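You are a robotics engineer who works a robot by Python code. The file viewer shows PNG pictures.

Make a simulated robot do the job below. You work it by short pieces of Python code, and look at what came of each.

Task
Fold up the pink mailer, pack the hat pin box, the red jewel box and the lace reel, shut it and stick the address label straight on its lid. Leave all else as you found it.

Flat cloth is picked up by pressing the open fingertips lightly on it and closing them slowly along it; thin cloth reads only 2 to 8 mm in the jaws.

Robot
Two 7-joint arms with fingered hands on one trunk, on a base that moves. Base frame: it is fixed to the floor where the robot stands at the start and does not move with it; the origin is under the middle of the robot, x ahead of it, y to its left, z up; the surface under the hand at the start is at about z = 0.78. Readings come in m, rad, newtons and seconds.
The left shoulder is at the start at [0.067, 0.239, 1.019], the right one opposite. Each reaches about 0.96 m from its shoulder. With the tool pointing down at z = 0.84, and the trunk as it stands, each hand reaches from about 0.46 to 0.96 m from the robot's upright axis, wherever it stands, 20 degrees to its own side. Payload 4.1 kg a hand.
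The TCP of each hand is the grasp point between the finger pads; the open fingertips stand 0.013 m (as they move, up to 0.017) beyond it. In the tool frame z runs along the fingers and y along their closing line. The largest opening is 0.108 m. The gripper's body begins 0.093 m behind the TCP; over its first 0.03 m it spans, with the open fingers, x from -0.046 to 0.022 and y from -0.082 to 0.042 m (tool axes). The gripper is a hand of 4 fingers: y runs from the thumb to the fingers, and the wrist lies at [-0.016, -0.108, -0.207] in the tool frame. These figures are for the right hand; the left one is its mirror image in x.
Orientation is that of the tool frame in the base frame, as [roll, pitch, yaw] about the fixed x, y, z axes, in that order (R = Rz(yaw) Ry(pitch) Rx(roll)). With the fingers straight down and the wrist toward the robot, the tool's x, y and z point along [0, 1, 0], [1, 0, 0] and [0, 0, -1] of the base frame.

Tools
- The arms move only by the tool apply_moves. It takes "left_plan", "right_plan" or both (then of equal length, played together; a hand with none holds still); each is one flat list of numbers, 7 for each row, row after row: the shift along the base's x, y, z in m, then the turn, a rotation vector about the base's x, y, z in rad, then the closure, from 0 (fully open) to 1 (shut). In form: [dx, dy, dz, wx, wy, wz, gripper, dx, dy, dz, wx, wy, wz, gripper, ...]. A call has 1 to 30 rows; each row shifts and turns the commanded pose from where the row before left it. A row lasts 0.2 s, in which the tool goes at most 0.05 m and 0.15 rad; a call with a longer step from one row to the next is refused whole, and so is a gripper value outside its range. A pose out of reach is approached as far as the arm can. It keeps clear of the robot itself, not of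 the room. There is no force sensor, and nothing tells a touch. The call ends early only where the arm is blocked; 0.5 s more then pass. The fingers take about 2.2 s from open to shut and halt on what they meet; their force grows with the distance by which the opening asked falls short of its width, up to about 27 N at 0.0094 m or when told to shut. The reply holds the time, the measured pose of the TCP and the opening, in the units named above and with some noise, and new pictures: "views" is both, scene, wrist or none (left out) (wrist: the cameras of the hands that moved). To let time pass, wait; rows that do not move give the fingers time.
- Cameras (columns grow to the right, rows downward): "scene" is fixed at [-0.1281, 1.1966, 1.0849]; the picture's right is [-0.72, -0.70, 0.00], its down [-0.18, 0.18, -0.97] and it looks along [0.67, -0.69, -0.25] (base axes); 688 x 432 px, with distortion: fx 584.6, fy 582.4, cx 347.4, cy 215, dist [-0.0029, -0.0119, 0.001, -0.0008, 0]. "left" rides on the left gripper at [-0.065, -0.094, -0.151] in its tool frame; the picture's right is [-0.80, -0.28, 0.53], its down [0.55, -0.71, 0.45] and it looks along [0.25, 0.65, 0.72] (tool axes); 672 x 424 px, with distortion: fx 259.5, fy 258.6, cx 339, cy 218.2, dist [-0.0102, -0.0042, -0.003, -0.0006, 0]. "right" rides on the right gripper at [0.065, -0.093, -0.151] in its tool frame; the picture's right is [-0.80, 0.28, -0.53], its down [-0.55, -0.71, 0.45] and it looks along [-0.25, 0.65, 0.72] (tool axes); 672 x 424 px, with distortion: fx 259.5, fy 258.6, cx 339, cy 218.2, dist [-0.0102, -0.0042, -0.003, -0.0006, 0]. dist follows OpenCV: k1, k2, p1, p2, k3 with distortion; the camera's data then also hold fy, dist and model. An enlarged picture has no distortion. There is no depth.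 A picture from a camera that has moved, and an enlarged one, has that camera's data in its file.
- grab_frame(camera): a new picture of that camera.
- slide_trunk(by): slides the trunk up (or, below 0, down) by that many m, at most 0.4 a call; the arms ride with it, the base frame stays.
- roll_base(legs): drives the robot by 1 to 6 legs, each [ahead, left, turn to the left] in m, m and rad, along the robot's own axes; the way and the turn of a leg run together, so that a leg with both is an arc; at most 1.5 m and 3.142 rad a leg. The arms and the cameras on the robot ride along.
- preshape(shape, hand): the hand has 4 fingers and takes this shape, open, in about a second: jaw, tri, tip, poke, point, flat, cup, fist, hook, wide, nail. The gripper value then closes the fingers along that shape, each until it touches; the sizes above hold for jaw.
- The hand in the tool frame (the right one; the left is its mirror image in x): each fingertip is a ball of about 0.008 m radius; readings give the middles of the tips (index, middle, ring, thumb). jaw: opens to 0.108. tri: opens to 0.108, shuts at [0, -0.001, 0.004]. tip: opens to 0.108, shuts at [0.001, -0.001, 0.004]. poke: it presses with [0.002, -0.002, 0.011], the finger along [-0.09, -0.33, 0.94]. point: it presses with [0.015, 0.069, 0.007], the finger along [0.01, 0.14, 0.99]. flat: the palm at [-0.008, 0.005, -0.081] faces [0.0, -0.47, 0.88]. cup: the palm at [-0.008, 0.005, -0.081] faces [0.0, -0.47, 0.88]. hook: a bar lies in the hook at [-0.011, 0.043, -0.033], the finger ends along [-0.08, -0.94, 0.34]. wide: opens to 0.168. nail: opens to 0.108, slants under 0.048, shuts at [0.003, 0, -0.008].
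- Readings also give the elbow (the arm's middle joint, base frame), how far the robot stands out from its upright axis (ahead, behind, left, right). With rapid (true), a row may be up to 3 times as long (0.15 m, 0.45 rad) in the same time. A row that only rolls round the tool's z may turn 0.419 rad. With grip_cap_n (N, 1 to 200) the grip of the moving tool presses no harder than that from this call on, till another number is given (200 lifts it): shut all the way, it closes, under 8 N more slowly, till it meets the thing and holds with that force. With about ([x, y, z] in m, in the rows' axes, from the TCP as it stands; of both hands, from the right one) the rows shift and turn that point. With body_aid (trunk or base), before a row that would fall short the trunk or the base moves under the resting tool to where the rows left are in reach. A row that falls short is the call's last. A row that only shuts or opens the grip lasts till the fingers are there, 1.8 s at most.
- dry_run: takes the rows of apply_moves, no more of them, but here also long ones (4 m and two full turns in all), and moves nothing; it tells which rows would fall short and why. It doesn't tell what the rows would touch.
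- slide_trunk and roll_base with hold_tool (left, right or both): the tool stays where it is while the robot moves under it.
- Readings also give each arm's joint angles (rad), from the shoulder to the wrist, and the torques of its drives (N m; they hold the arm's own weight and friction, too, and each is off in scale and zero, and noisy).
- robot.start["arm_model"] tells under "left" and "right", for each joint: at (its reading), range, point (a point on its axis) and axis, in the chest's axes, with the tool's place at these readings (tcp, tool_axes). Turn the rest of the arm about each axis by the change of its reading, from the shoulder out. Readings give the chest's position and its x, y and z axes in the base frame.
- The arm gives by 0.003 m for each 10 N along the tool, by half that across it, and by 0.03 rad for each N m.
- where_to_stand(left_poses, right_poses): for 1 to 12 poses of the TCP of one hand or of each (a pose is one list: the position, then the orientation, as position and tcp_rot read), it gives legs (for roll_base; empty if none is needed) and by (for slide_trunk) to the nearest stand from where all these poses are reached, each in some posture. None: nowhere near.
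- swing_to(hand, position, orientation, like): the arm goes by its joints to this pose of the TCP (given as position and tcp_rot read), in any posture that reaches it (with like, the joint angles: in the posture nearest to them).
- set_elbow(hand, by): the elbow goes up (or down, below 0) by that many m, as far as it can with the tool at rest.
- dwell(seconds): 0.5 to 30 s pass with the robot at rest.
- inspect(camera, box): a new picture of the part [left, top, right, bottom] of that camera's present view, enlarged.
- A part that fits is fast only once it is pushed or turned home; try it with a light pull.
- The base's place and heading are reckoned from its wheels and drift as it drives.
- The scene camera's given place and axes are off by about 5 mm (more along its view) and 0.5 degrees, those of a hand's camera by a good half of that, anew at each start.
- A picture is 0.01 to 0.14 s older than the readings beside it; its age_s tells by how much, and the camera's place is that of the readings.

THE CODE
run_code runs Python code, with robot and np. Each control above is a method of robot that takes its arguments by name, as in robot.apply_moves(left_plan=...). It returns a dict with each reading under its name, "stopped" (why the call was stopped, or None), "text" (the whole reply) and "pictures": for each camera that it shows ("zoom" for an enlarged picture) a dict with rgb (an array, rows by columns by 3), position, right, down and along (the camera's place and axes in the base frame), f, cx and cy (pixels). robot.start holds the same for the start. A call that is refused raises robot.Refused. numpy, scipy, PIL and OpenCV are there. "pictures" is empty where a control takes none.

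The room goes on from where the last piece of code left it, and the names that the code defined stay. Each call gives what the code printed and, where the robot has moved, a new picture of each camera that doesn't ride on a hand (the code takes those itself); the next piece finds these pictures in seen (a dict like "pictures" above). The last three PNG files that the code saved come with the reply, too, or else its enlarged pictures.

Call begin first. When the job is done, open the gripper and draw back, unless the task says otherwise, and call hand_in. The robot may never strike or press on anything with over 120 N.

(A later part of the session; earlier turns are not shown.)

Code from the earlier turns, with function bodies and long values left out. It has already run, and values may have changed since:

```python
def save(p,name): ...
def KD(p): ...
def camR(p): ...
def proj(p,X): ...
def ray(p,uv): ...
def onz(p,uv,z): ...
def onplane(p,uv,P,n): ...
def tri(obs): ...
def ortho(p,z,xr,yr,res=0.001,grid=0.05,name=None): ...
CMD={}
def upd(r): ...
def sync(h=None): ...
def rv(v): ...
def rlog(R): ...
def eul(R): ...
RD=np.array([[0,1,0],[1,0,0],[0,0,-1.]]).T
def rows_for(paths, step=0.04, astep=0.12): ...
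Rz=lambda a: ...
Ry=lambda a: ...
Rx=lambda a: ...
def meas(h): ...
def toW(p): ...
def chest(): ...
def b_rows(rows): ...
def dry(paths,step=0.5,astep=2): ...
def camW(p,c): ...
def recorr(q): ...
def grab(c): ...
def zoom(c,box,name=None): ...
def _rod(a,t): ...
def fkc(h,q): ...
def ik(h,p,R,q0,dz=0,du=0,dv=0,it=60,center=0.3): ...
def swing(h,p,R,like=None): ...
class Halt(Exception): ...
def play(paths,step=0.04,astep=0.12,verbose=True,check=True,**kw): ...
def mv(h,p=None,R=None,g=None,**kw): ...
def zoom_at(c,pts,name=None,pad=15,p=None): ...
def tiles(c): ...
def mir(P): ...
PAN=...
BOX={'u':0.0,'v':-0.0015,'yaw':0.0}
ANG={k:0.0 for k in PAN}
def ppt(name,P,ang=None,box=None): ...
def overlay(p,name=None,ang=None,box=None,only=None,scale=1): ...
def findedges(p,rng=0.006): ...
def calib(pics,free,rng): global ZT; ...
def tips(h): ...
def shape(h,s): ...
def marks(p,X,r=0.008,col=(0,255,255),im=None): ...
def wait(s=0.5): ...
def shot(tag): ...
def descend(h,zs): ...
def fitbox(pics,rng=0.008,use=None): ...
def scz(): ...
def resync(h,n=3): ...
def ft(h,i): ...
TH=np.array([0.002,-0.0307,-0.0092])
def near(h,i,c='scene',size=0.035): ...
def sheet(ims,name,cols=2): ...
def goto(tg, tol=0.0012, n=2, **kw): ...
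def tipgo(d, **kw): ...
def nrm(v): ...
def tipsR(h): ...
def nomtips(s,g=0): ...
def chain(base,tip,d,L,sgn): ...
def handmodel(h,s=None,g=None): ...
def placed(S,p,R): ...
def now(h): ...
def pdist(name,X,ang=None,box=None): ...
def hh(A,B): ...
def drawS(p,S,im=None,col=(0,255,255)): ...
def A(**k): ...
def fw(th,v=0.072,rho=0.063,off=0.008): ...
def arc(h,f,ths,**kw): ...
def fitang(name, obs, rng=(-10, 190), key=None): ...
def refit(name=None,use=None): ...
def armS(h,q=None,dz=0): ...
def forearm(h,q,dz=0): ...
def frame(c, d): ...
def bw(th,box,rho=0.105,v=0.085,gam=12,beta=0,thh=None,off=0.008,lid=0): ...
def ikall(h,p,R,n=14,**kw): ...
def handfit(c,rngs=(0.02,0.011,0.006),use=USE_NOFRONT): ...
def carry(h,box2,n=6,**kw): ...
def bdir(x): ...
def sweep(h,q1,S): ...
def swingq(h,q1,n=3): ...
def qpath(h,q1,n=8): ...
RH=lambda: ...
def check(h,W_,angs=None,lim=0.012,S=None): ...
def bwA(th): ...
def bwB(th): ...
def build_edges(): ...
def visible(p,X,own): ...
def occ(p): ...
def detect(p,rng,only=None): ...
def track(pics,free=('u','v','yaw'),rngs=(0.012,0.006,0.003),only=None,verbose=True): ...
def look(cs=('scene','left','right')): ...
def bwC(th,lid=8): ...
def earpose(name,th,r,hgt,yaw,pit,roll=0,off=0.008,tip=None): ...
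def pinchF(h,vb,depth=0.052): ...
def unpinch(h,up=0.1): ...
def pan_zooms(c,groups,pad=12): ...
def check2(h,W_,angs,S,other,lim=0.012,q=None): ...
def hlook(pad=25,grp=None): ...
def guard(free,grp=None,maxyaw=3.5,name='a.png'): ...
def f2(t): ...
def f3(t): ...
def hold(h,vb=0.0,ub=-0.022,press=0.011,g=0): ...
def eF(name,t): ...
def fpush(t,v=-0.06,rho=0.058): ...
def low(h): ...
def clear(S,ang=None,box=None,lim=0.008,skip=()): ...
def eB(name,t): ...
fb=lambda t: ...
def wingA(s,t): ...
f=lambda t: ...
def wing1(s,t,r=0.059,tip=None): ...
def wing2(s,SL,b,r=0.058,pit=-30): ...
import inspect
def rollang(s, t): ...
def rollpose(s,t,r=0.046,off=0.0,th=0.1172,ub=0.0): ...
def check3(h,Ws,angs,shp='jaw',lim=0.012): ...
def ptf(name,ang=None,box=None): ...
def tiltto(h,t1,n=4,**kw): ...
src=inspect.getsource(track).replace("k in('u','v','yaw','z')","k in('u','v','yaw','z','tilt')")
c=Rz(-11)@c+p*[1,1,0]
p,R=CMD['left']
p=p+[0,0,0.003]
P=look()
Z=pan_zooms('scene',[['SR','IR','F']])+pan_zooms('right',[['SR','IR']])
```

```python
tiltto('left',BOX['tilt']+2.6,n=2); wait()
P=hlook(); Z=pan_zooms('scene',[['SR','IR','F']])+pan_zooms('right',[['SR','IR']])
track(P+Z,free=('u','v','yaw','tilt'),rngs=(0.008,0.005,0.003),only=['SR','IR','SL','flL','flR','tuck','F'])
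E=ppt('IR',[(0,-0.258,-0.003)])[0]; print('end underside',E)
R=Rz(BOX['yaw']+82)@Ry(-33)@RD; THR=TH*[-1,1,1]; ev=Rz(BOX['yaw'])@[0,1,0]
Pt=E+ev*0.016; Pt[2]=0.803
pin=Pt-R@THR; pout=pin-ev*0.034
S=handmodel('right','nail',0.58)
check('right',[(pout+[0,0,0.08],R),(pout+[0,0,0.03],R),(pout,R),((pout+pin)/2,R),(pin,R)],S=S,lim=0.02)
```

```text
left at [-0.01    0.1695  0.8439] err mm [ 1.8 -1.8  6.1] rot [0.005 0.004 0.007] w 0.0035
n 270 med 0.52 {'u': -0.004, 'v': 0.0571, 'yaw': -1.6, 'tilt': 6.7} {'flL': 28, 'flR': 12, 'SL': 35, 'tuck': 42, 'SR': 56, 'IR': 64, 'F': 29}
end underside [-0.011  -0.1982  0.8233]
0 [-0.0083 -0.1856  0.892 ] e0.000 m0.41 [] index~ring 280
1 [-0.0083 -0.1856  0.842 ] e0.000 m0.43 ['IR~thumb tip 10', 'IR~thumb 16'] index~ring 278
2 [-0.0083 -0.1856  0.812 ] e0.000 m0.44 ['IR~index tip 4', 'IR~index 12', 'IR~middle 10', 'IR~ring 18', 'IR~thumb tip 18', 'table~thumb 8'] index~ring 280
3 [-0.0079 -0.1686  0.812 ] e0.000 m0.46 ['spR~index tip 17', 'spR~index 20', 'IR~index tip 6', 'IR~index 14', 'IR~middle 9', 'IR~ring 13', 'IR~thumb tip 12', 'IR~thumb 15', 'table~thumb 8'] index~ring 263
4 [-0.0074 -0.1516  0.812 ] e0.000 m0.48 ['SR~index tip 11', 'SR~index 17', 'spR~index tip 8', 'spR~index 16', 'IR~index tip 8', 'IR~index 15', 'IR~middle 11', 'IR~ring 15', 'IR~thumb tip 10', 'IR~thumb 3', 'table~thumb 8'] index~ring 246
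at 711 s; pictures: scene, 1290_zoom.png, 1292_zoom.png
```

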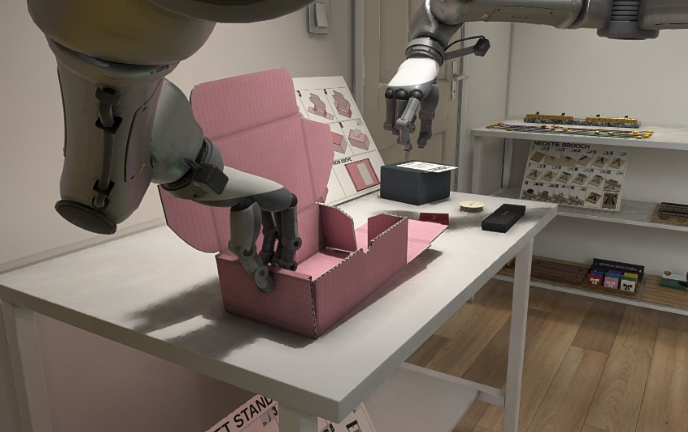

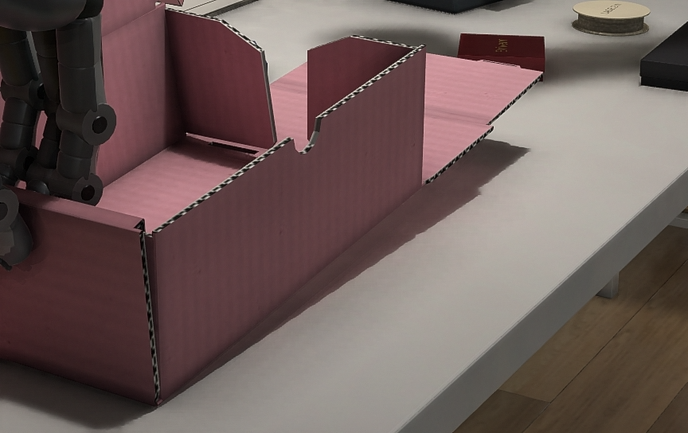

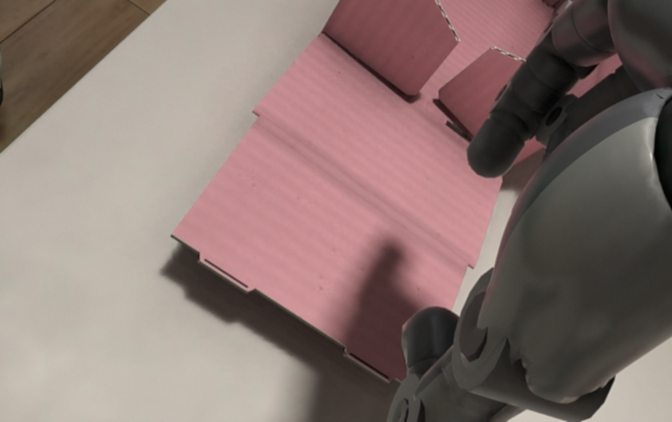

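```python
pin=pin+[0,0,0.004]; pout=pout+[0,0,0.004]
play({'right':[(pout+[0,0,0.10],R,0.58)]}); low('right')
goto({'right':(pout+[0,0,0.03],R)},step=0.025); low('right')
goto({'right':(pout,R)},step=0.015,n=1); print(tips('right'))
play({'right':[(pin,R,None)]},step=0.012); wait(); print(tips('right')); low('right')
P=look(); Z=pan_zooms('scene',[['SR','IR']])
sheet([overlay(p) for p in P]+[Z[0]['rgb']],'a.png')
```

```text
right at [-0.0081 -0.1867  0.9165] err mm [ 0.2 -1.1  0.5] rot [ 0.003 -0.004 -0.003] w 0.0463
right elbow [-0.3289 -0.5539  1.0905] lowest arm part over table 0.973 [0.887, 1.173, -0.852, 1.731, 2.454, -0.782, -1.173]
right at [-0.0078 -0.1856  0.8462] err [0.6 0.  0.2]
right elbow [-0.3275 -0.539   1.0473] lowest arm part over table 0.903 [0.808, 1.089, -0.864, 1.646, 2.429, -0.796, -1.292]
right at [-0.0086 -0.185   0.8154] err [-0.2  0.6 -0.6]
[[-0.005  -0.1633  0.8391]
 [-0.0055 -0.2176  0.8556]
 [ 0.0116 -0.229   0.8616]
 [-0.0125 -0.2157  0.8062]]
right at [-0.0084 -0.1496  0.8167] err mm [-1.   2.   0.7] rot [ 0.004  0.002 -0.001] w 0.0463
[[-0.0046 -0.1275  0.84  ]
 [-0.0051 -0.1818  0.8565]
 [ 0.012  -0.1932  0.8625]
 [-0.0121 -0.1799  0.8071]]
right elbow [-0.3156 -0.5225  1.0271] lowest arm part over table 0.873 [0.799, 1.011, -0.904, 1.637, 2.377, -0.726, -1.283]
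at 720 s; pictures: scene, a.png
```

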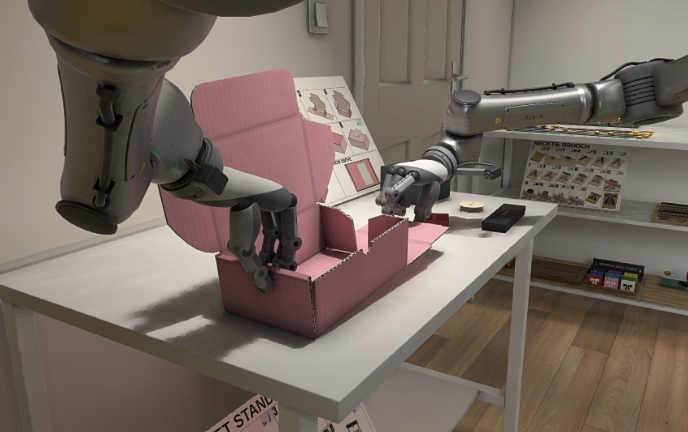

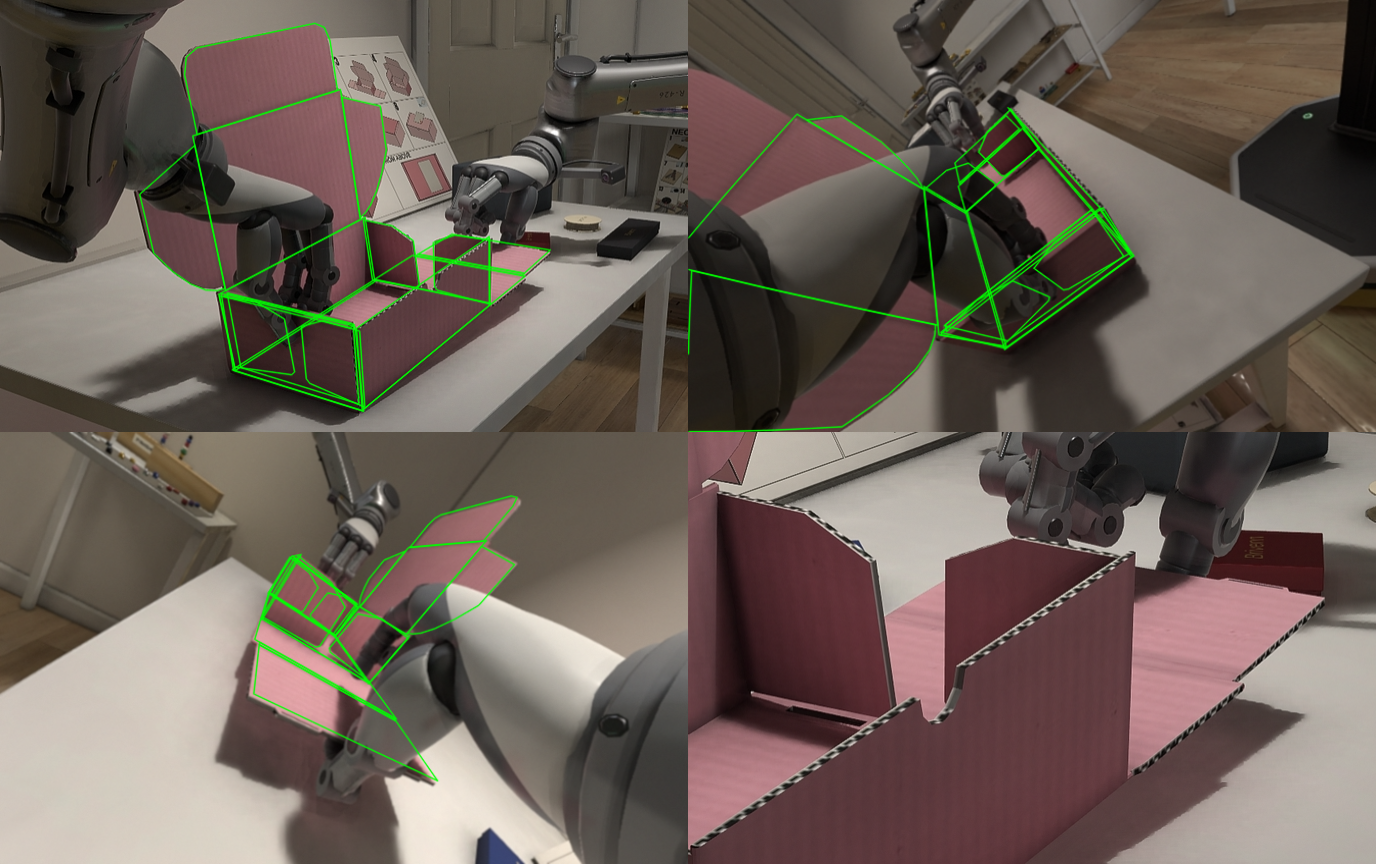

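```python
tiltto('left',BOX['tilt']-1.8,n=2,verbose=False); wait()
mv('left',CMD['left'][0]+[0,0,0.005],step=0.003,verbose=False)
mv('left',g=0.68,verbose=False); wait()
mv('left',CMD['left'][0]+[0,0,0.06],step=0.02)
P=look()
track(P,free=('u','v','yaw','tilt'),rngs=(0.008,0.005,0.003),only=['SR','IR','SL','flL','flR','tuck','F'])
sheet([overlay(p) for p in P],'a.png')
b0={**BOX,'tilt':0}
R=Rz(BOX['yaw']-88)@Ry(-1)@RD; I=nomtips('jaw',0.6)[0]*[-1,1,1]; p=ppt('base',[(-0.022,0.008,0.008)],box=b0)[0]-R@I
SL_=placed(handmodel('left','jaw',0.6),p,R)
print(clear(SL_,box=b0,lim=0.02,skip=['base']))
BOX_=dict(BOX); BOX['tilt']=0
for t in [70,90,105,120]:
    pr,Rr=wing1(-1,t); print(t,hh(placed(handmodel('right','nail',0.58),pr,Rr),SL_),clear(SL_,A(**wingA(-1,t)),lim=0.02,skip=['base']))
BOX.update(BOX_)
```

```text
left at [-0.0105  0.1716  0.9042] err mm [1.3 2.2 1.2] rot [0.004 0.    0.002] w 0.0338
n 264 med 0.97 {'u': -0.0037, 'v': 0.0607, 'yaw': -2.7, 'tilt': 5.2} {'tuck': 67, 'IR': 45, 'F': 16, 'flL': 65, 'flR': 30, 'SL': 25, 'SR': 12}
['eBL~thumb 16', 'eFL~thumb 4', 'SL~thumb 10', 'spL~thumb 6', 'IL~thumb 4', 'table~index tip 3']
70 index~palm 76 ['eBL~thumb 16', 'eFL~thumb 4', 'SL~thumb 10', 'spL~thumb 6', 'IL~thumb 4', 'table~index tip 3']
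90 index tip~palm 39 ['eBL~thumb 16', 'eFL~thumb 4', 'SL~thumb 10', 'spL~thumb 6', 'IL~thumb 4', 'table~index tip 3']
105 index tip~palm 27 ['eBL~thumb 16', 'eFL~thumb 4', 'SL~thumb 10', 'spL~thumb 6', 'IL~thumb 4', 'table~index tip 3']
120 index tip~palm 13 ['eBL~thumb 16', 'eFL~thumb 4', 'SL~thumb 10', 'spL~thumb 6', 'IL~thumb 4', 'table~index tip 3']
at 727 s; pictures: scene, a.png
```

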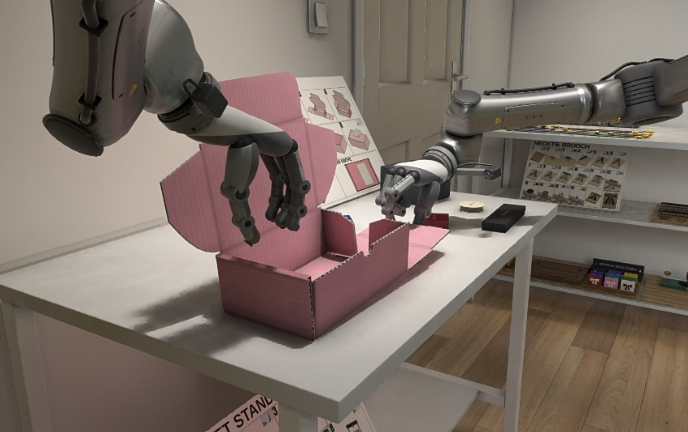

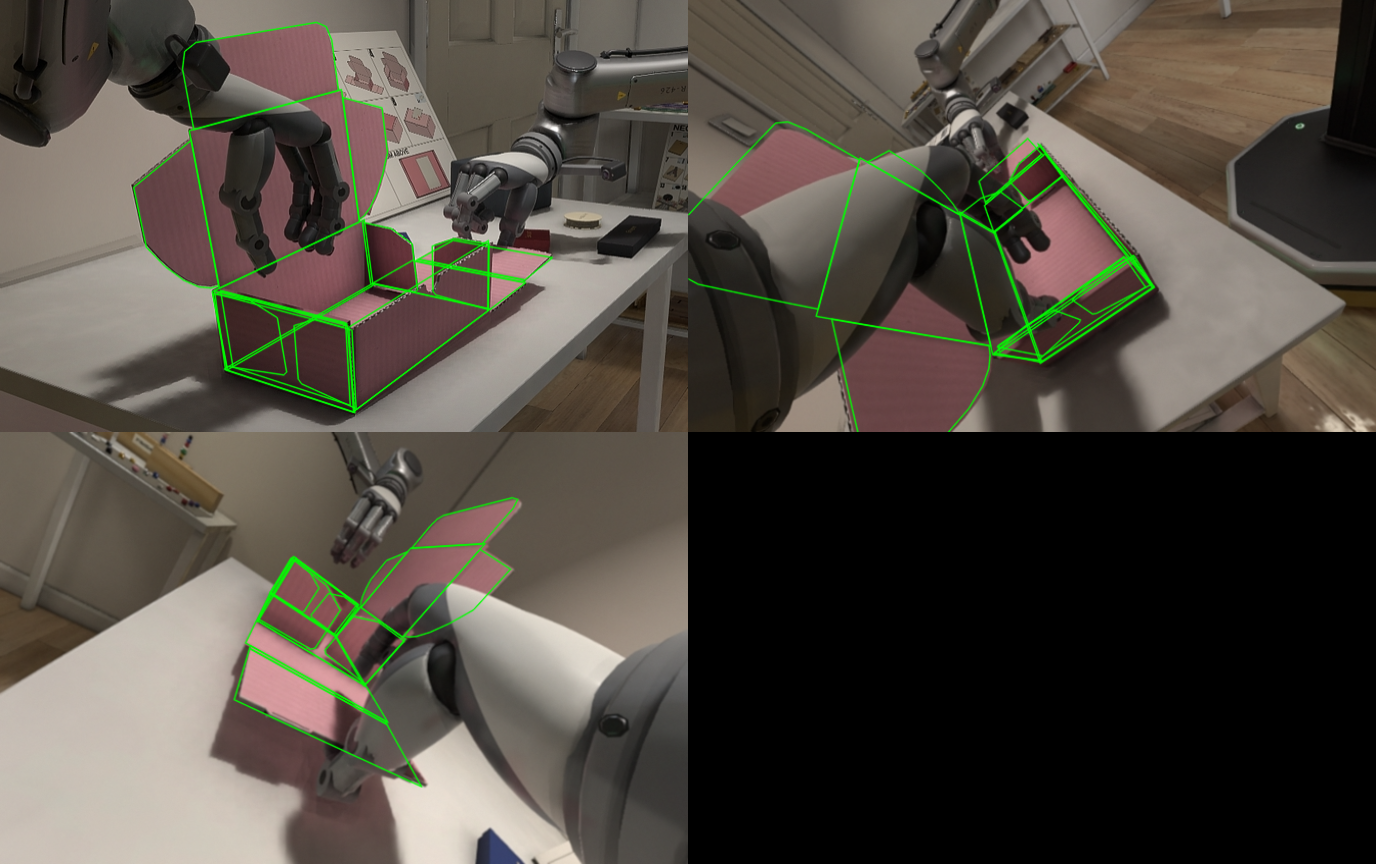

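```python
mv('left',CMD['left'][0]+[0,0,0.02],g=0.7,verbose=False)
BOX['tilt']=0
hold('left',vb=-0.011,ub=-0.02,press=0.010,g=0.7); wait()
ANG.update(wingA(-1,9))
P=look(); Z=pan_zooms('right',[['SR','IR']])
track(P+Z,free=('u','v','yaw','SR','IR'),rngs=(0.008,0.005,0.003),only=['SR','IR','SL','flL','flR','tuck','F'])
sheet([overlay(p) for p in P+Z],'a.png')
R1,t1=ptf('IR'); print('thumb in IR frame',(ft('right',3)-t1)@R1)
```

```text
['eFL~thumb 9', 'spL~thumb 11', 'IL~thumb 9', 'table~index tip 3']
left at [-0.0156  0.0981  0.8064] err [-1.7  1.8 -0.7]
0.7960 meas 0.7970 tips z [0.7921 0.7932 0.7973 0.7934] tq [21.22, 3.84, 7.35, -1.08, 0.74, -0.09, -0.16]
0.7850 meas 0.7954 tips z [0.7906 0.7915 0.7956 0.792 ] tq [12.57, 1.89, 0.56, -1.43, -0.89, -0.61, -0.72]
n 263 med 0.54 {'u': -0.0044, 'v': 0.0621, 'yaw': -2.5, 'SR': 10.3, 'IR': 4.8} {'tuck': 65, 'IR': 60, 'SR': 32, 'F': 20, 'flL': 22, 'flR': 29, 'SL': 30}
thumb in IR frame [ 0.0073  0.1656 -0.7319]
at 733 s; pictures: scene, a.png
```

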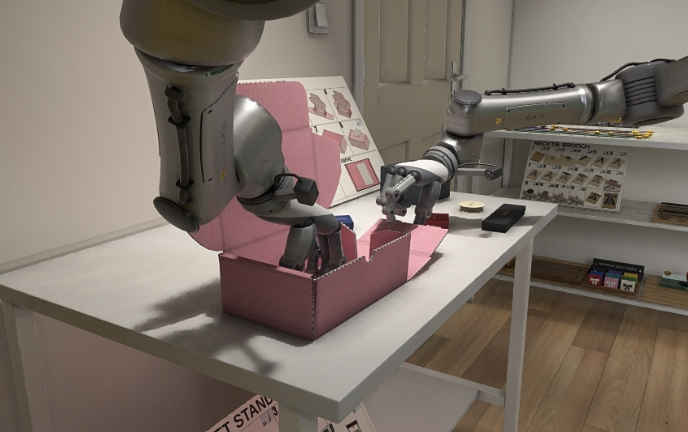

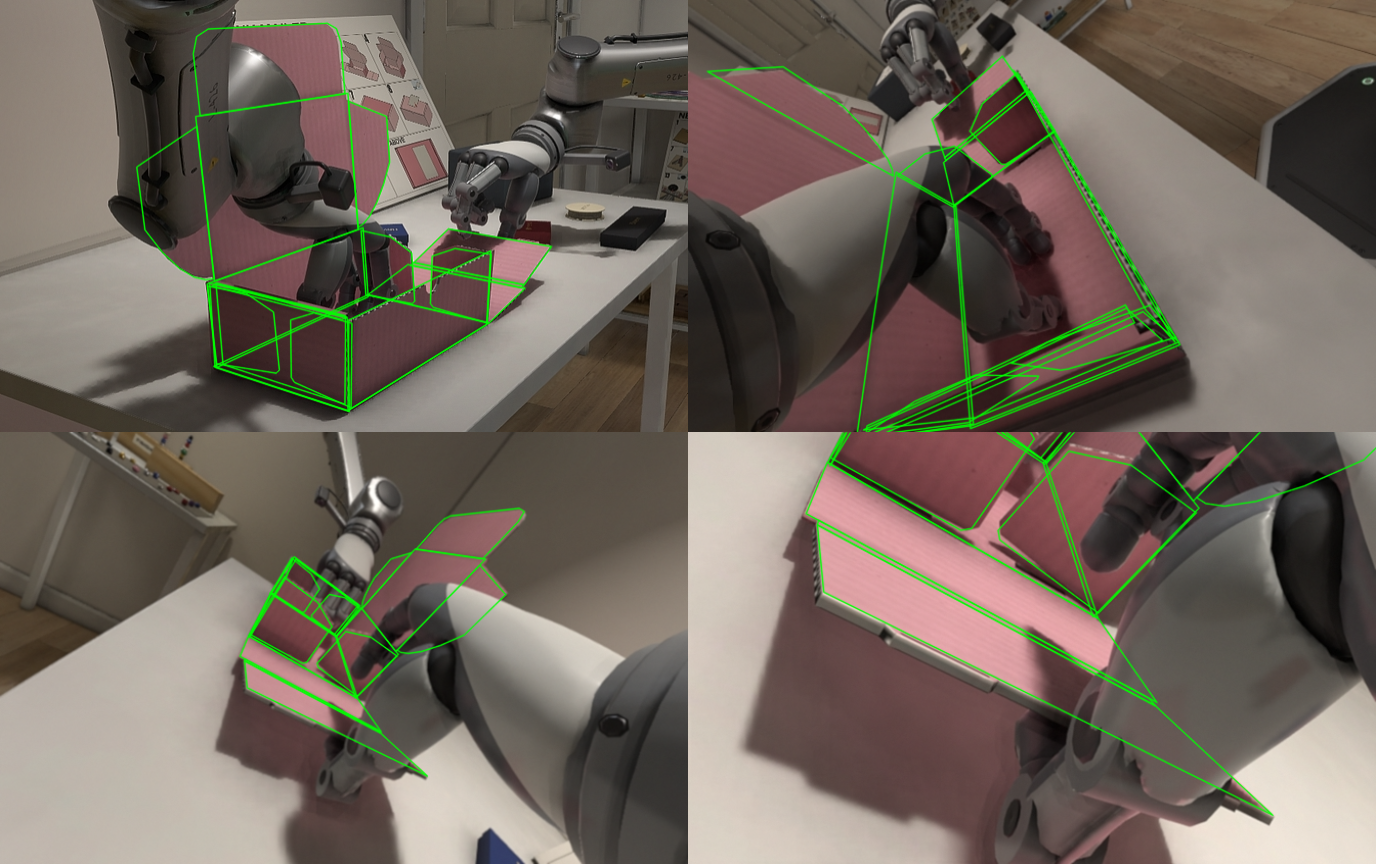

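```python
R1,t1=ptf('IR'); print('thumb in IR frame',(tips('right')[3]-t1)@R1)
arc('right',lambda t: wing1(-1,t,r=0.057),[14,20,30,45,60],step=0.015); wait()
ANG.update(wingA(-1,60))
P=look(); Z=pan_zooms('left',[['SR','IR']])
sheet([overlay(p) for p in P+Z],'a.png'); low('right')
```

```text
thumb in IR frame [ 0.0026 -0.2444 -0.0118]
right at [-0.0061 -0.0602  0.9141] err mm [ 1.4  1.9 -0.4] rot [ 0.002 -0.001 -0.002] w 0.0469
right elbow [-0.2557 -0.497   1.1283] lowest arm part over table 0.985 [1.204, 1.047, -1.229, 1.874, 2.155, -0.456, -0.761]
at 737 s; pictures: scene, a.png
```

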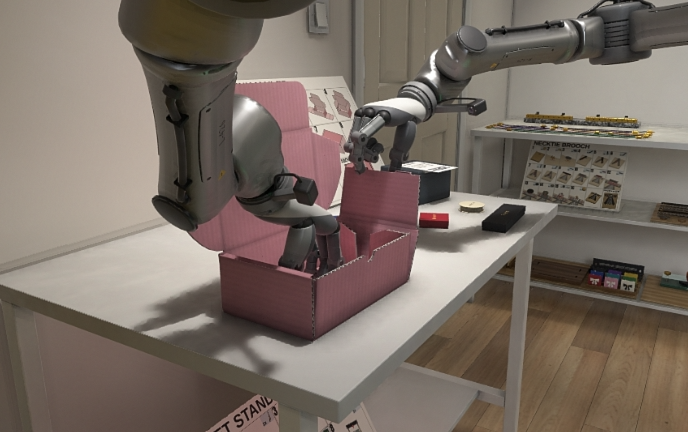

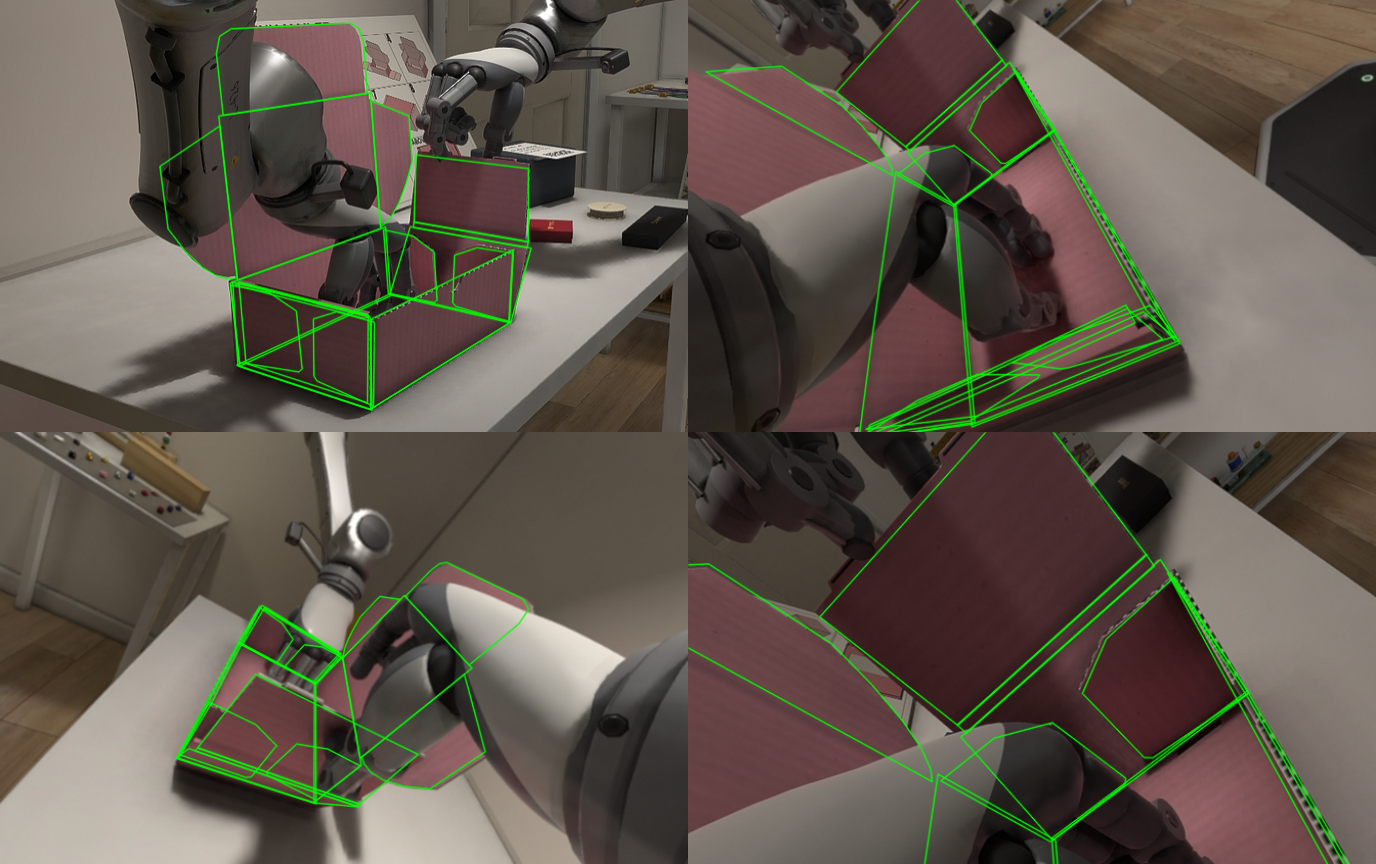

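```python
arc('right',lambda t: wing1(-1,t,r=0.057),[70,80,90,100,108,116],step=0.012); wait()
ANG.update(wingA(-1,116)); print(hh(now('right'),now('left')))
P=look()
arc('right',lambda t: wing1(-1,t,r=0.057),[100,90,75,60,50],step=0.02); wait()
mv('right',CMD['right'][0]+[0,-0.02,0.06],step=0.025)
ANG.update(SR=53,spR=17,IR=17)
P2=look()
sheet([overlay(p) for p in P[:2]+P2[:2]],'a.png'); low('right')
```

```text
right at [-0.0034  0.0362  0.9057] err mm [-0.1  1.3  1.2] rot [-0.007 -0.002 -0.   ] w 0.0466
index tip~palm 17
right at [-0.0091 -0.0829  0.9042] err mm [-0.6  2.8  0.4] rot [-0.002 -0.002 -0.004] w 0.0462
right at [-0.0094 -0.1057  0.9653] err mm [-0.9 -0.   1.5] rot [-0.002 -0.002 -0.004] w 0.0462
right elbow [-0.2831 -0.5234  1.1484] lowest arm part over table 1.035 [1.154, 1.141, -1.096, 1.887, 2.239, -0.569, -0.812]
at 745 s; pictures: scene, a.png
```

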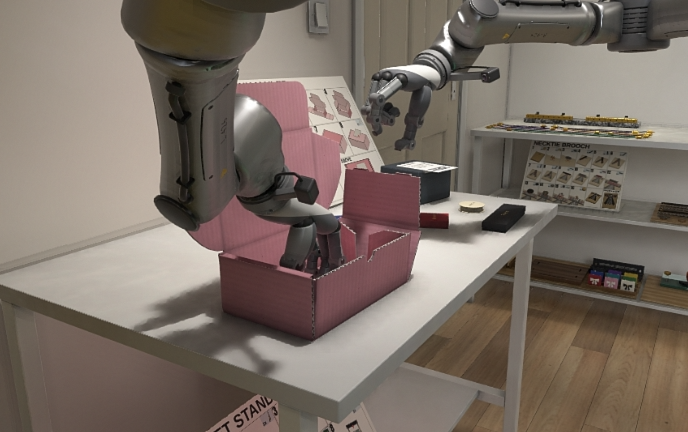

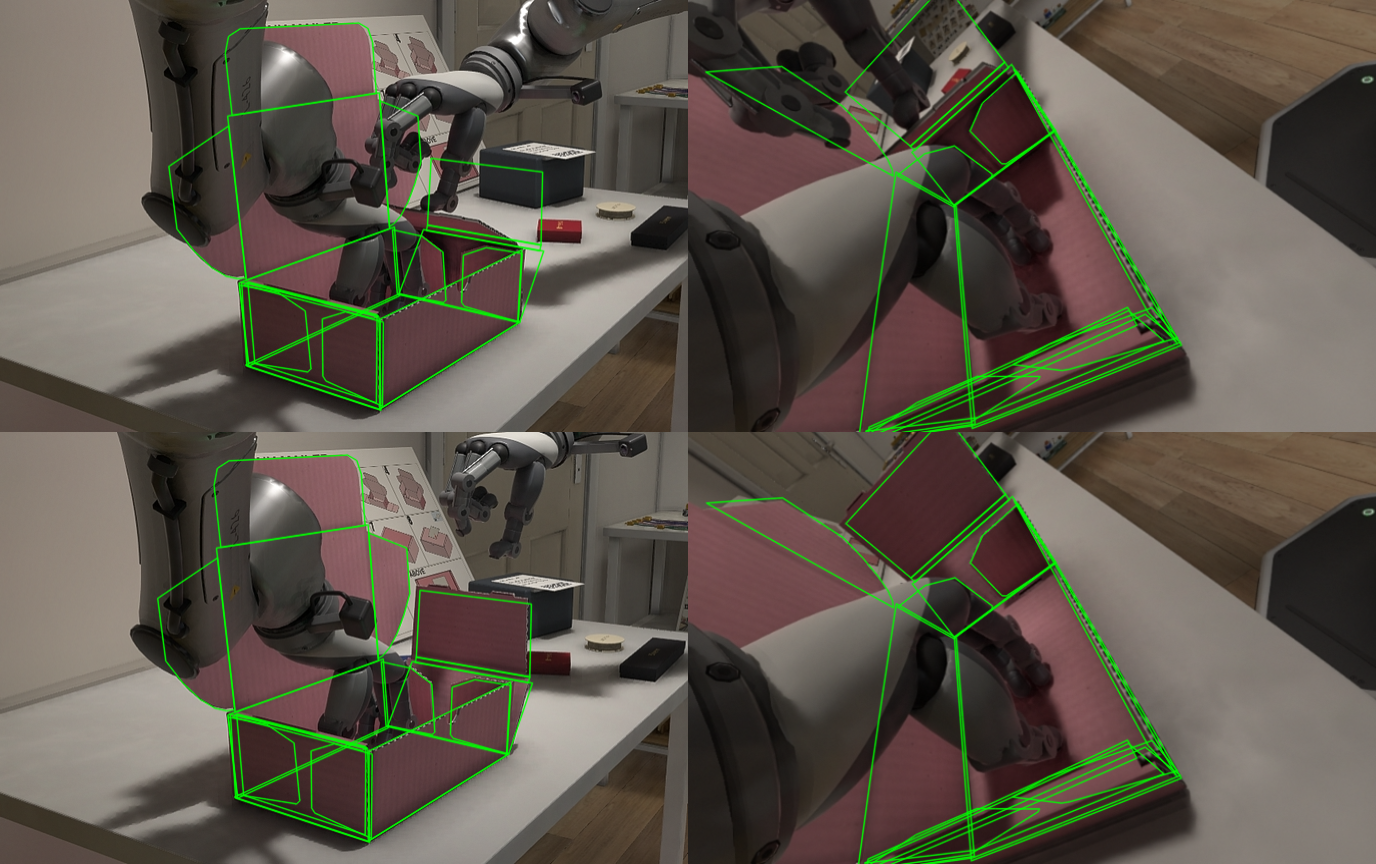

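```python
ts=[87,112,124,150,180,195,210,225,240,255,270]
check3('right',[rollpose(-1,t,th=0.119) for t in ts],[A(**rollang(-1,t)) for t in ts],lim=0.001)
shape('right','jaw')
p,R,g=rollpose(-1,87,off=0.016)
print(clear(placed(handmodel('right','jaw',g),p+[0,-0.02,0.05],R),lim=0.02))
play({'right':[(None,None,g),(p+[0,-0.02,0.07],R,g)]},grip_cap_n=27); low('right')
goto({'right':(p,R)},step=0.025); low('right')
play({'right':[rollpose(-1,t,th=0.119) for t in (87,100,112,124,137,150,165,180)]},step=0.012); wait()
ANG.update(rollang(-1,180))
P=look(); Z=pan_zooms('left',[['SR','IR']])
sheet([overlay(p) for p in P]+[Z[0]['rgb']],'a.png'); low('right')
```

```text
0 g0.51 f [ 0.     -0.1655  0.1087] t [-0.0071 -0.2189  0.0665] e0.000 m0.37 el1.03 ['IR~index tip -0', 'IR~index 0', 'IR~middle tip -0', 'IR~middle 0'] middle tip~ring 145
1 g0.51 f [-0.     -0.1134  0.1231] t [-0.0071 -0.1678  0.0822] e0.000 m0.44 el1.04 ['IR~index tip -0', 'IR~middle tip -0'] index tip~palm 97
2 g0.51 f [-0.     -0.0874  0.1217] t [-0.0071 -0.1422  0.0814] e0.000 m0.48 el1.04 ['IR~index tip -0', 'IR~middle tip -0'] index tip~palm 71
3 g0.51 f [-0.     -0.0689  0.1089] t [-0.0071 -0.1258  0.0716] e0.000 m0.54 el1.05 ['IR~index tip -0', 'IR~middle tip -0'] index tip~palm 51
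4 g0.49 f [-0.     -0.0568  0.0862] t [-0.0069 -0.1199  0.0549] e0.000 m0.64 el1.07 ['IR~index tip -0', 'IR~middle tip -0'] ring tip~ring 36
5 g0.51 f [-0.     -0.0553  0.0734] t [-0.0071 -0.1197  0.0513] e0.000 m0.75 el1.11 ['IR~index tip -0', 'IR~middle tip -0'] middle~middle 31
6 g0.55 f [-0.     -0.0572  0.0607] t [-0.0074 -0.1195  0.048 ] e0.000 m0.77 el1.14 ['IR~index tip -0', 'IR~middle tip -0'] ring~ring 26
7 g0.61 f [-0.     -0.0622  0.049 ] t [-0.0079 -0.1192  0.045 ] e0.000 m0.77 el1.16 ['IR~index tip -0', 'IR~middle tip -0'] ring~ring 20
8 g0.68 f [ 0.    -0.07   0.039] t [-0.0085 -0.1191  0.0389] e0.000 m0.77 el1.17 ['IR~index tip -0', 'IR~middle tip -0'] ring~ring 21
9 g0.78 f [-0.     -0.08    0.0313] t [-0.0092 -0.119   0.0333] e0.000 m0.78 el1.17 ['IR~index tip -0', 'IR~middle tip -0', 'IR~ring tip 1'] ring~ring 25
10 g0.88 f [ 0.     -0.0915  0.0265] t [-0.0101 -0.119   0.0285] e0.000 m0.78 el1.17 ['eBR~ring tip -1', 'IR~index tip -0', 'IR~middle tip -0', 'IR~ring tip -0'] ring~ring 35
[]
right at [-0.0242 -0.1658  0.9412] err mm [-0.5  1.5 -1.3] rot [ 0.    -0.003 -0.004] w 0.0533
right elbow [-0.3194 -0.538   1.07  ] lowest arm part over table 0.977 [0.824, 1.093, -0.735, 1.67, 2.541, -0.927, -1.279]
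right at [-0.0238 -0.1469  0.8729] err [-0.2  0.4  0.4]
right elbow [-0.3199 -0.5162  1.0183] lowest arm part over table 0.909 [0.731, 0.963, -0.707, 1.602, 2.428, -0.944, -1.326]
right at [-0.0155 -0.0261  0.8575] err mm [2.9 1.1 0.8] rot [ 0.001  0.003 -0.   ] w 0.0556
right elbow [-0.2476 -0.4583  1.0558] lowest arm part over table 0.927 [1.011, 0.852, -1.07, 1.712, 2.122, -0.644, -0.963]
at 755 s; pictures: scene, a.png
```

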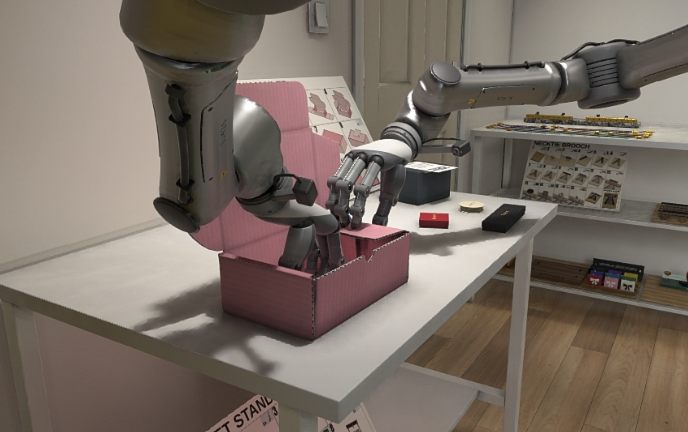

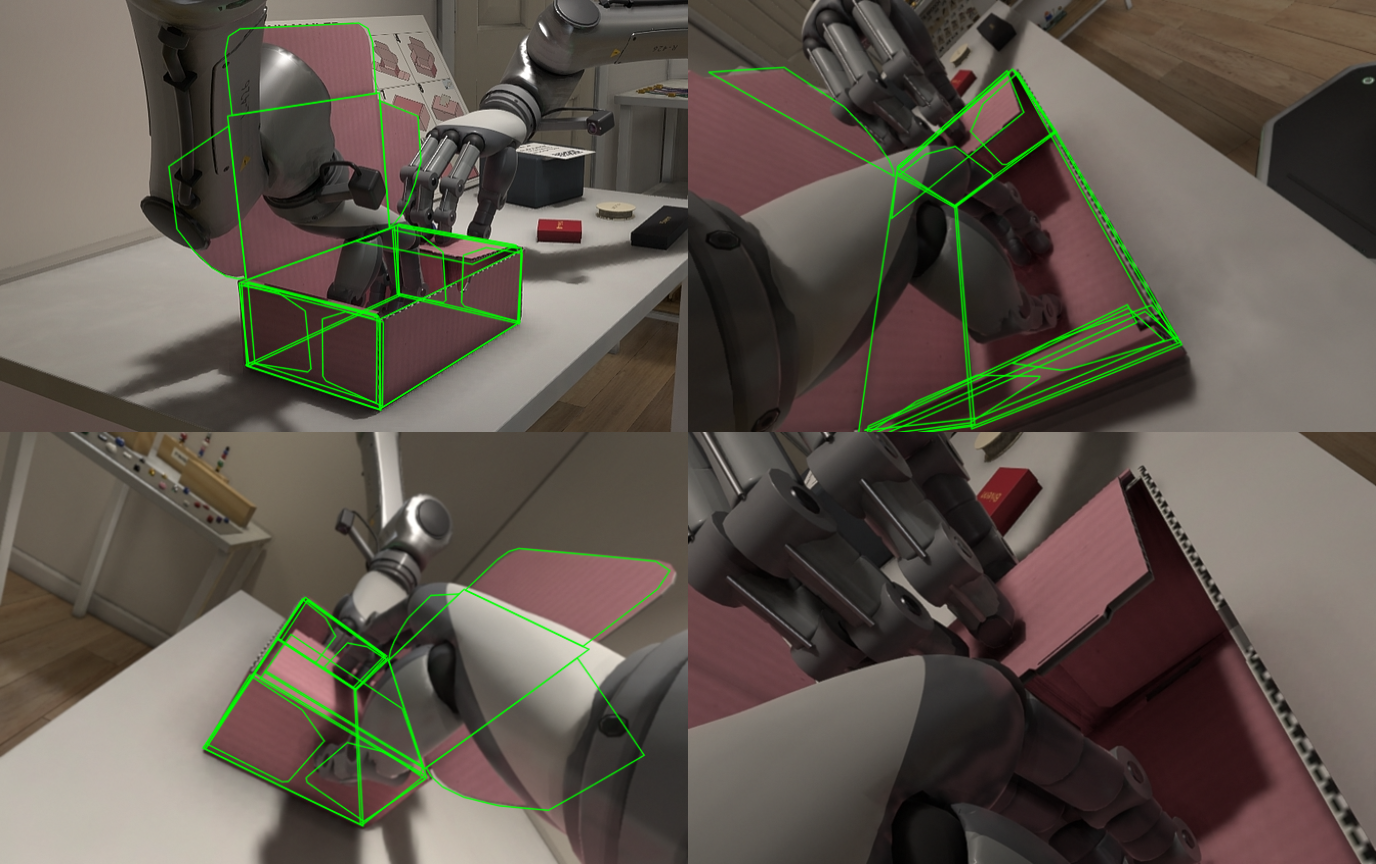

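```python
play({'right':[rollpose(-1,t,th=0.119) for t in (195,210,225,240,255)]},step=0.009); wait()
R0,t0=ptf('base'); print((tips('right')-t0)@R0)
botR=ppt('base',[(-0.066,-0.1,0),(-0.015,-0.1,0),(-0.04,-0.085,0),(-0.04,-0.1,0.015)])
z0=zoom_at('left',botR,pad=25)
play({'right':[rollpose(-1,t,th=0.119) for t in (263,270)]},step=0.008); wait()
print((tips('right')-t0)@R0)
z1=zoom_at('left',botR,pad=10)
mv('right',g=1.0); wait(); print((tips('right')-t0)@R0)
ANG.update(rollang(-1,270))
z2=zoom_at('left',botR,pad=10)
z3=zoom_at('scene',ppt('SR',PAN['SR'][2]),pad=25)
sheet([z['rgb'] for z in (z0,z1,z2,z3)],'a.png')
```

```text
right at [-0.0158 -0.0356  0.8181] err mm [ 2.9  1.3 -0.7] rot [ 0.003  0.004 -0.001] w 0.0342
[[-0.0162 -0.0794  0.0302]
 [ 0.0024 -0.0778  0.0305]
 [ 0.0193 -0.0784  0.0346]
 [-0.0082 -0.1141  0.032 ]]
right at [-0.016  -0.0387  0.8167] err mm [3.  3.9 2.7] rot [ 0.009  0.001 -0.001] w 0.0223
[[-0.016  -0.0817  0.0292]
 [ 0.0027 -0.0819  0.0289]
 [ 0.0195 -0.0824  0.0334]
 [-0.0077 -0.115   0.0303]]
right at [-0.0167 -0.0404  0.8173] err mm [2.3 2.2 3.3] rot [ 0.009  0.002 -0.001] w 0.0216
[[-0.0155 -0.0877  0.0292]
 [ 0.0022 -0.0865  0.0293]
 [ 0.0193 -0.0874  0.0338]
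 [-0.0083 -0.1159  0.0317]]
at 762 s; pictures: scene, a.png
```

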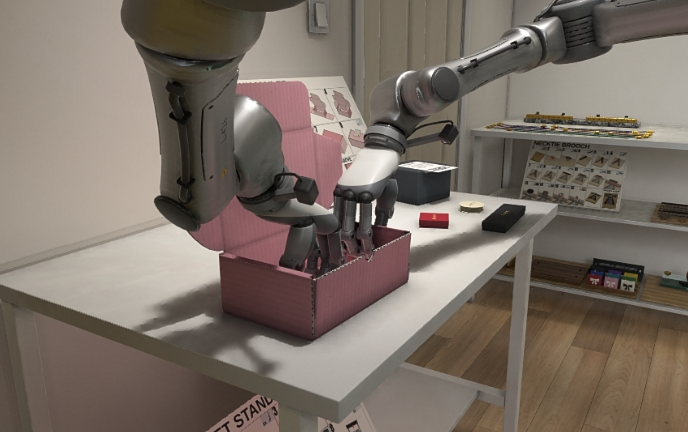

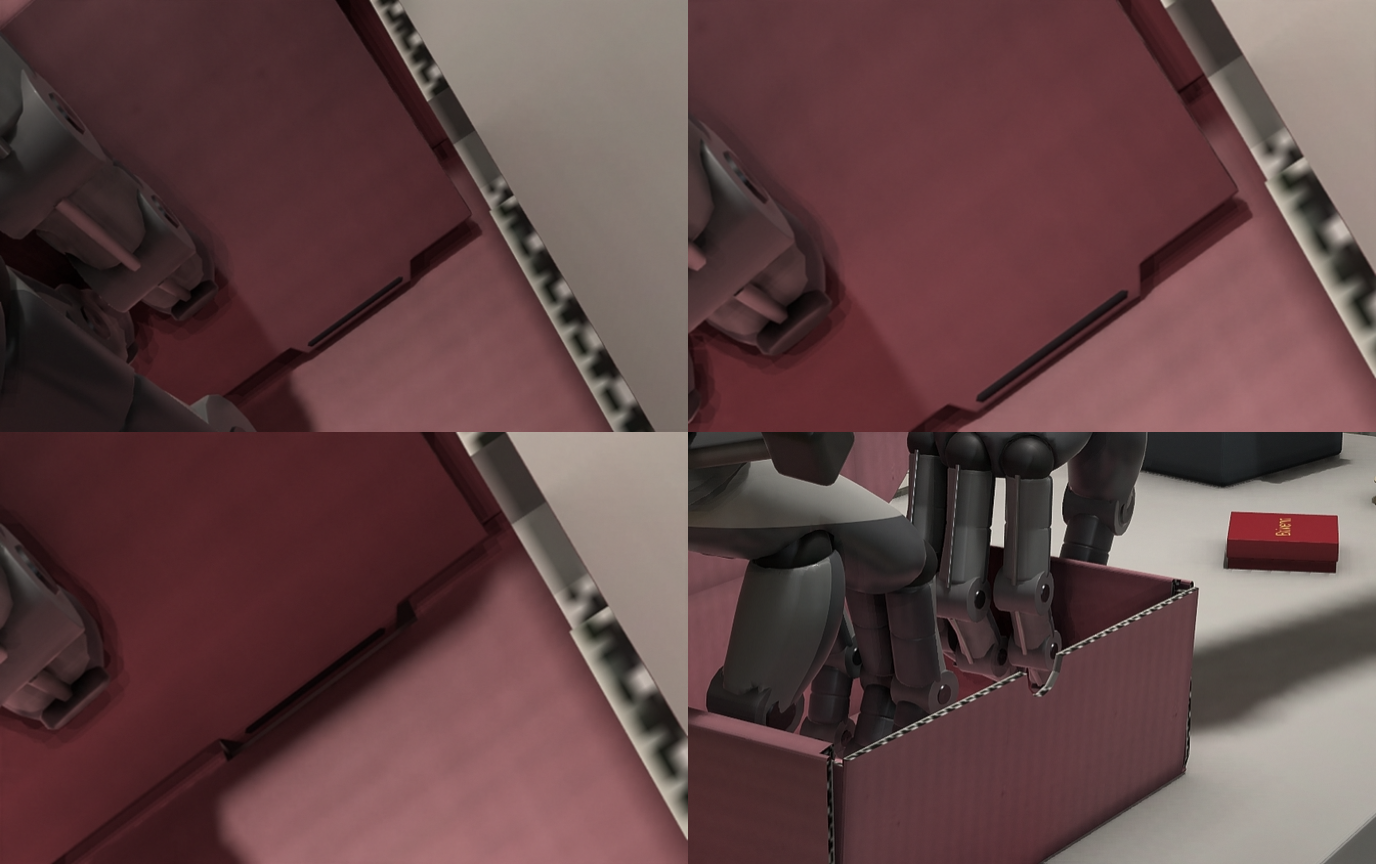

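```python
wait(); print((tips('right')-t0)@R0)
descend('right',[CMD['right'][0][2]-0.003]); wait()
descend('right',[CMD['right'][0][2]+0.005])
mv('right',g=0.7); wait()
z1=zoom_at('left',botR,pad=10)
mv('right',CMD['right'][0]+[0,0,0.09],step=0.025)
mv('right',CMD['right'][0]+[0,-0.08,0.04])
mv('left',CMD['left'][0]+[0,0,0.02],step=0.01,verbose=False)
mv('left',CMD['left'][0]+[0,0,0.09],step=0.025)
mv('left',CMD['left'][0]+[0,0.04,0.03],step=0.025); wait()
P=look()
track(P,free=('u','v','yaw','F','B'),rngs=(0.008,0.005,0.003),only=['SR','SL','flL','flR','tuck','F'])
z2=zoom_at('left',ppt('IR',PAN['IR'][2]),pad=15); z3=zoom_at('right',ppt('IL',PAN['IL'][2]),pad=15)
sheet([z1['rgb'],z2['rgb'],z3['rgb'],overlay(P[0])],'a.png')
```

```text
[[-0.0146 -0.0951  0.0301]
 [ 0.0023 -0.0936  0.0294]
 [ 0.0201 -0.0933  0.0342]
 [-0.0084 -0.114   0.0314]]
0.8110 meas 0.8162 tips z [0.8134 0.8124 0.8174 0.8151] tq [16.91, 3.55, 5.49, 1.79, -0.29, 0.3, -0.13]
0.8160 meas 0.8169 tips z [0.8138 0.8154 0.8181 0.8158] tq [19.98, 5.01, 7.94, 3.41, -0.15, 0.54, 0.1]
right at [-0.0162 -0.042   0.8148] err mm [ 2.8  0.7 -1.2] rot [ 0.002  0.004 -0.002] w 0.0311
right at [-0.0183 -0.042   0.9051] err mm [ 0.7  0.6 -0.9] rot [ 0.003  0.002 -0.002] w 0.0322
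right at [-0.0179 -0.1255  0.9439] err mm [ 1.1 -2.9 -2.1] rot [ 0.003  0.004 -0.001] w 0.0322
left at [-0.0158  0.0982  0.8953] err mm [-1.9  1.9  0.3] rot [ 0.006 -0.01   0.003] w 0.0303
left at [-0.0127  0.1375  0.9268] err mm [1.2 1.2 1.8] rot [ 0.004 -0.007  0.001] w 0.0303
n 204 med 0.90 {'u': -0.0064, 'v': 0.0643, 'yaw': -2.8, 'F': 89.6, 'B': 85.8} {'tuck': 42, 'SR': 34, 'F': 15, 'flL': 52, 'flR': 15, 'SL': 41}
at 772 s; pictures: scene, a.png
```

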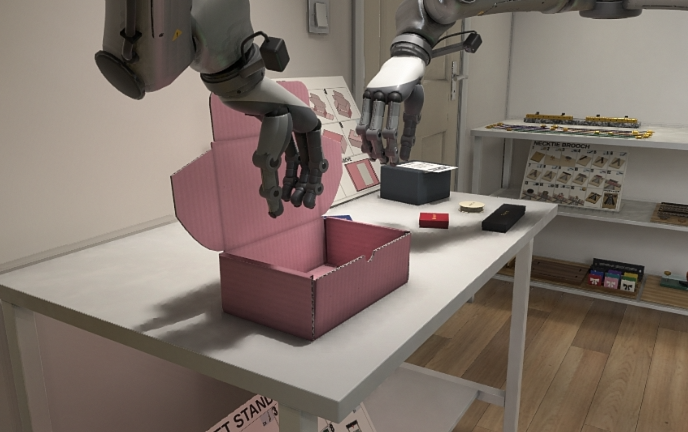

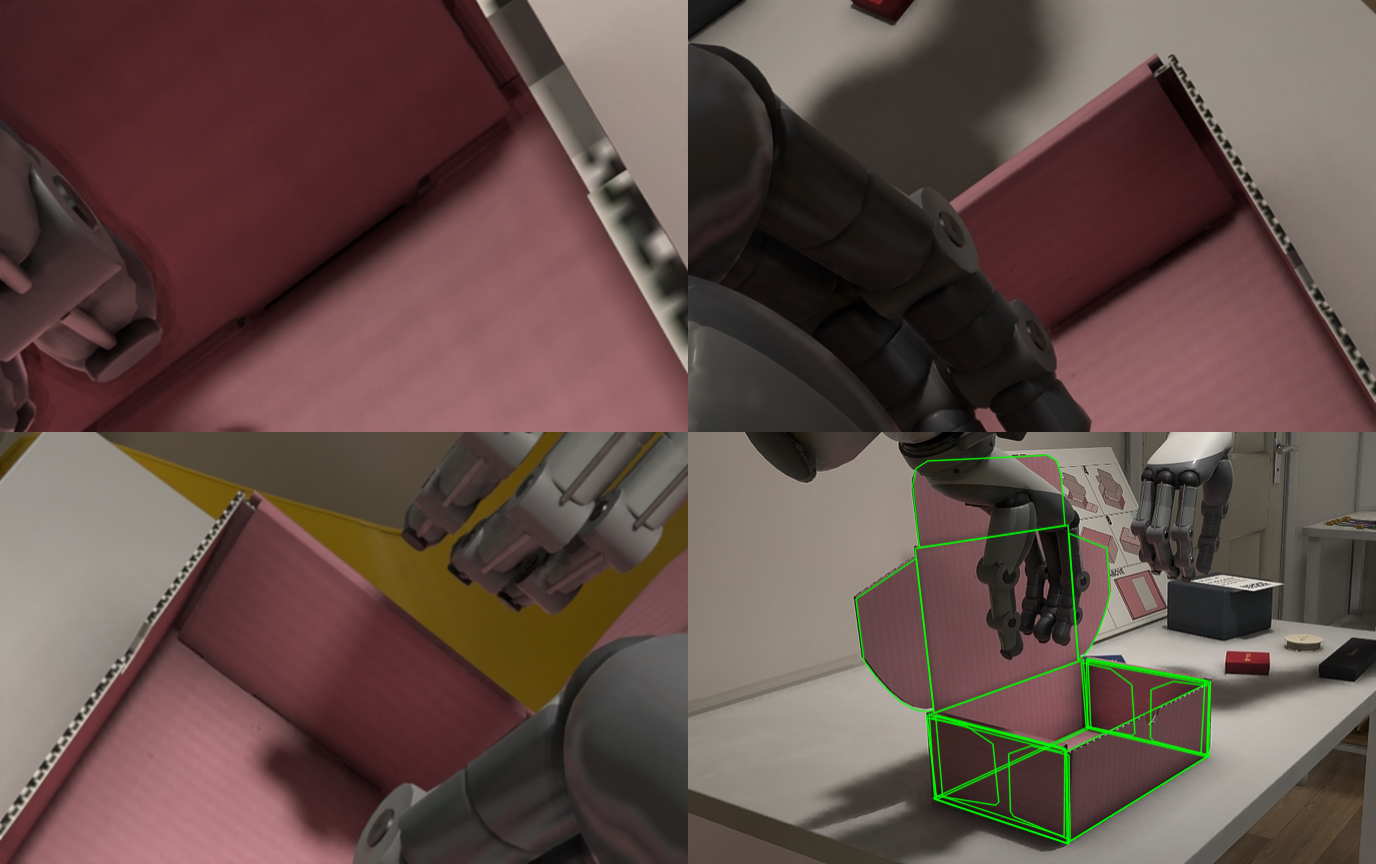

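```python
ANG.update(eFL=90,eBL=90,eFR=90,eBR=90,F=89,SL=90,spL=90,IL=90,SR=90,spR=90,IR=90)
mv('left',[-0.02,0.30,1.08],Rz(-70)@RD)
play({'right':[([-0.04,-0.28,1.0],Rz(45)@RD,0.3),([-0.03,-0.46,0.95],Rz(5)@RD,0.0)]}); wait(); low('right'); low('left')
M1=grab('right'); 
items=np.array([[0.05,-0.30,0.8],[-0.13,-0.34,0.8],[-0.13,-0.52,0.8],[0.03,-0.52,0.8]])
M1z=zoom_at('right',items,p=M1); MS=zoom_at('scene',items)
sheet([M1['rgb'],M1z['rgb'],MS['rgb']],'a.png')
```

```text
left at [-0.0198  0.3015  1.0796] err mm [ 0.2  1.5 -0.4] rot [ 0.006  0.    -0.003] w 0.0303
right at [-0.0263 -0.4595  0.9489] err mm [ 3.7  0.5 -1.1] rot [ 0.003  0.002 -0.003] w 0.1051
right elbow [-0.4529 -0.6041  1.2451] lowest arm part over table 1.067 [1.274, 1.703, -1.518, 2.079, 1.147, -0.689, 0.859]
left elbow [-0.358   0.5214  1.3251] lowest arm part over table 9.000 [1.939, 1.401, -2.08, 1.51, -0.489, 0.986, 1.937]
at 779 s; pictures: scene, a.png
```

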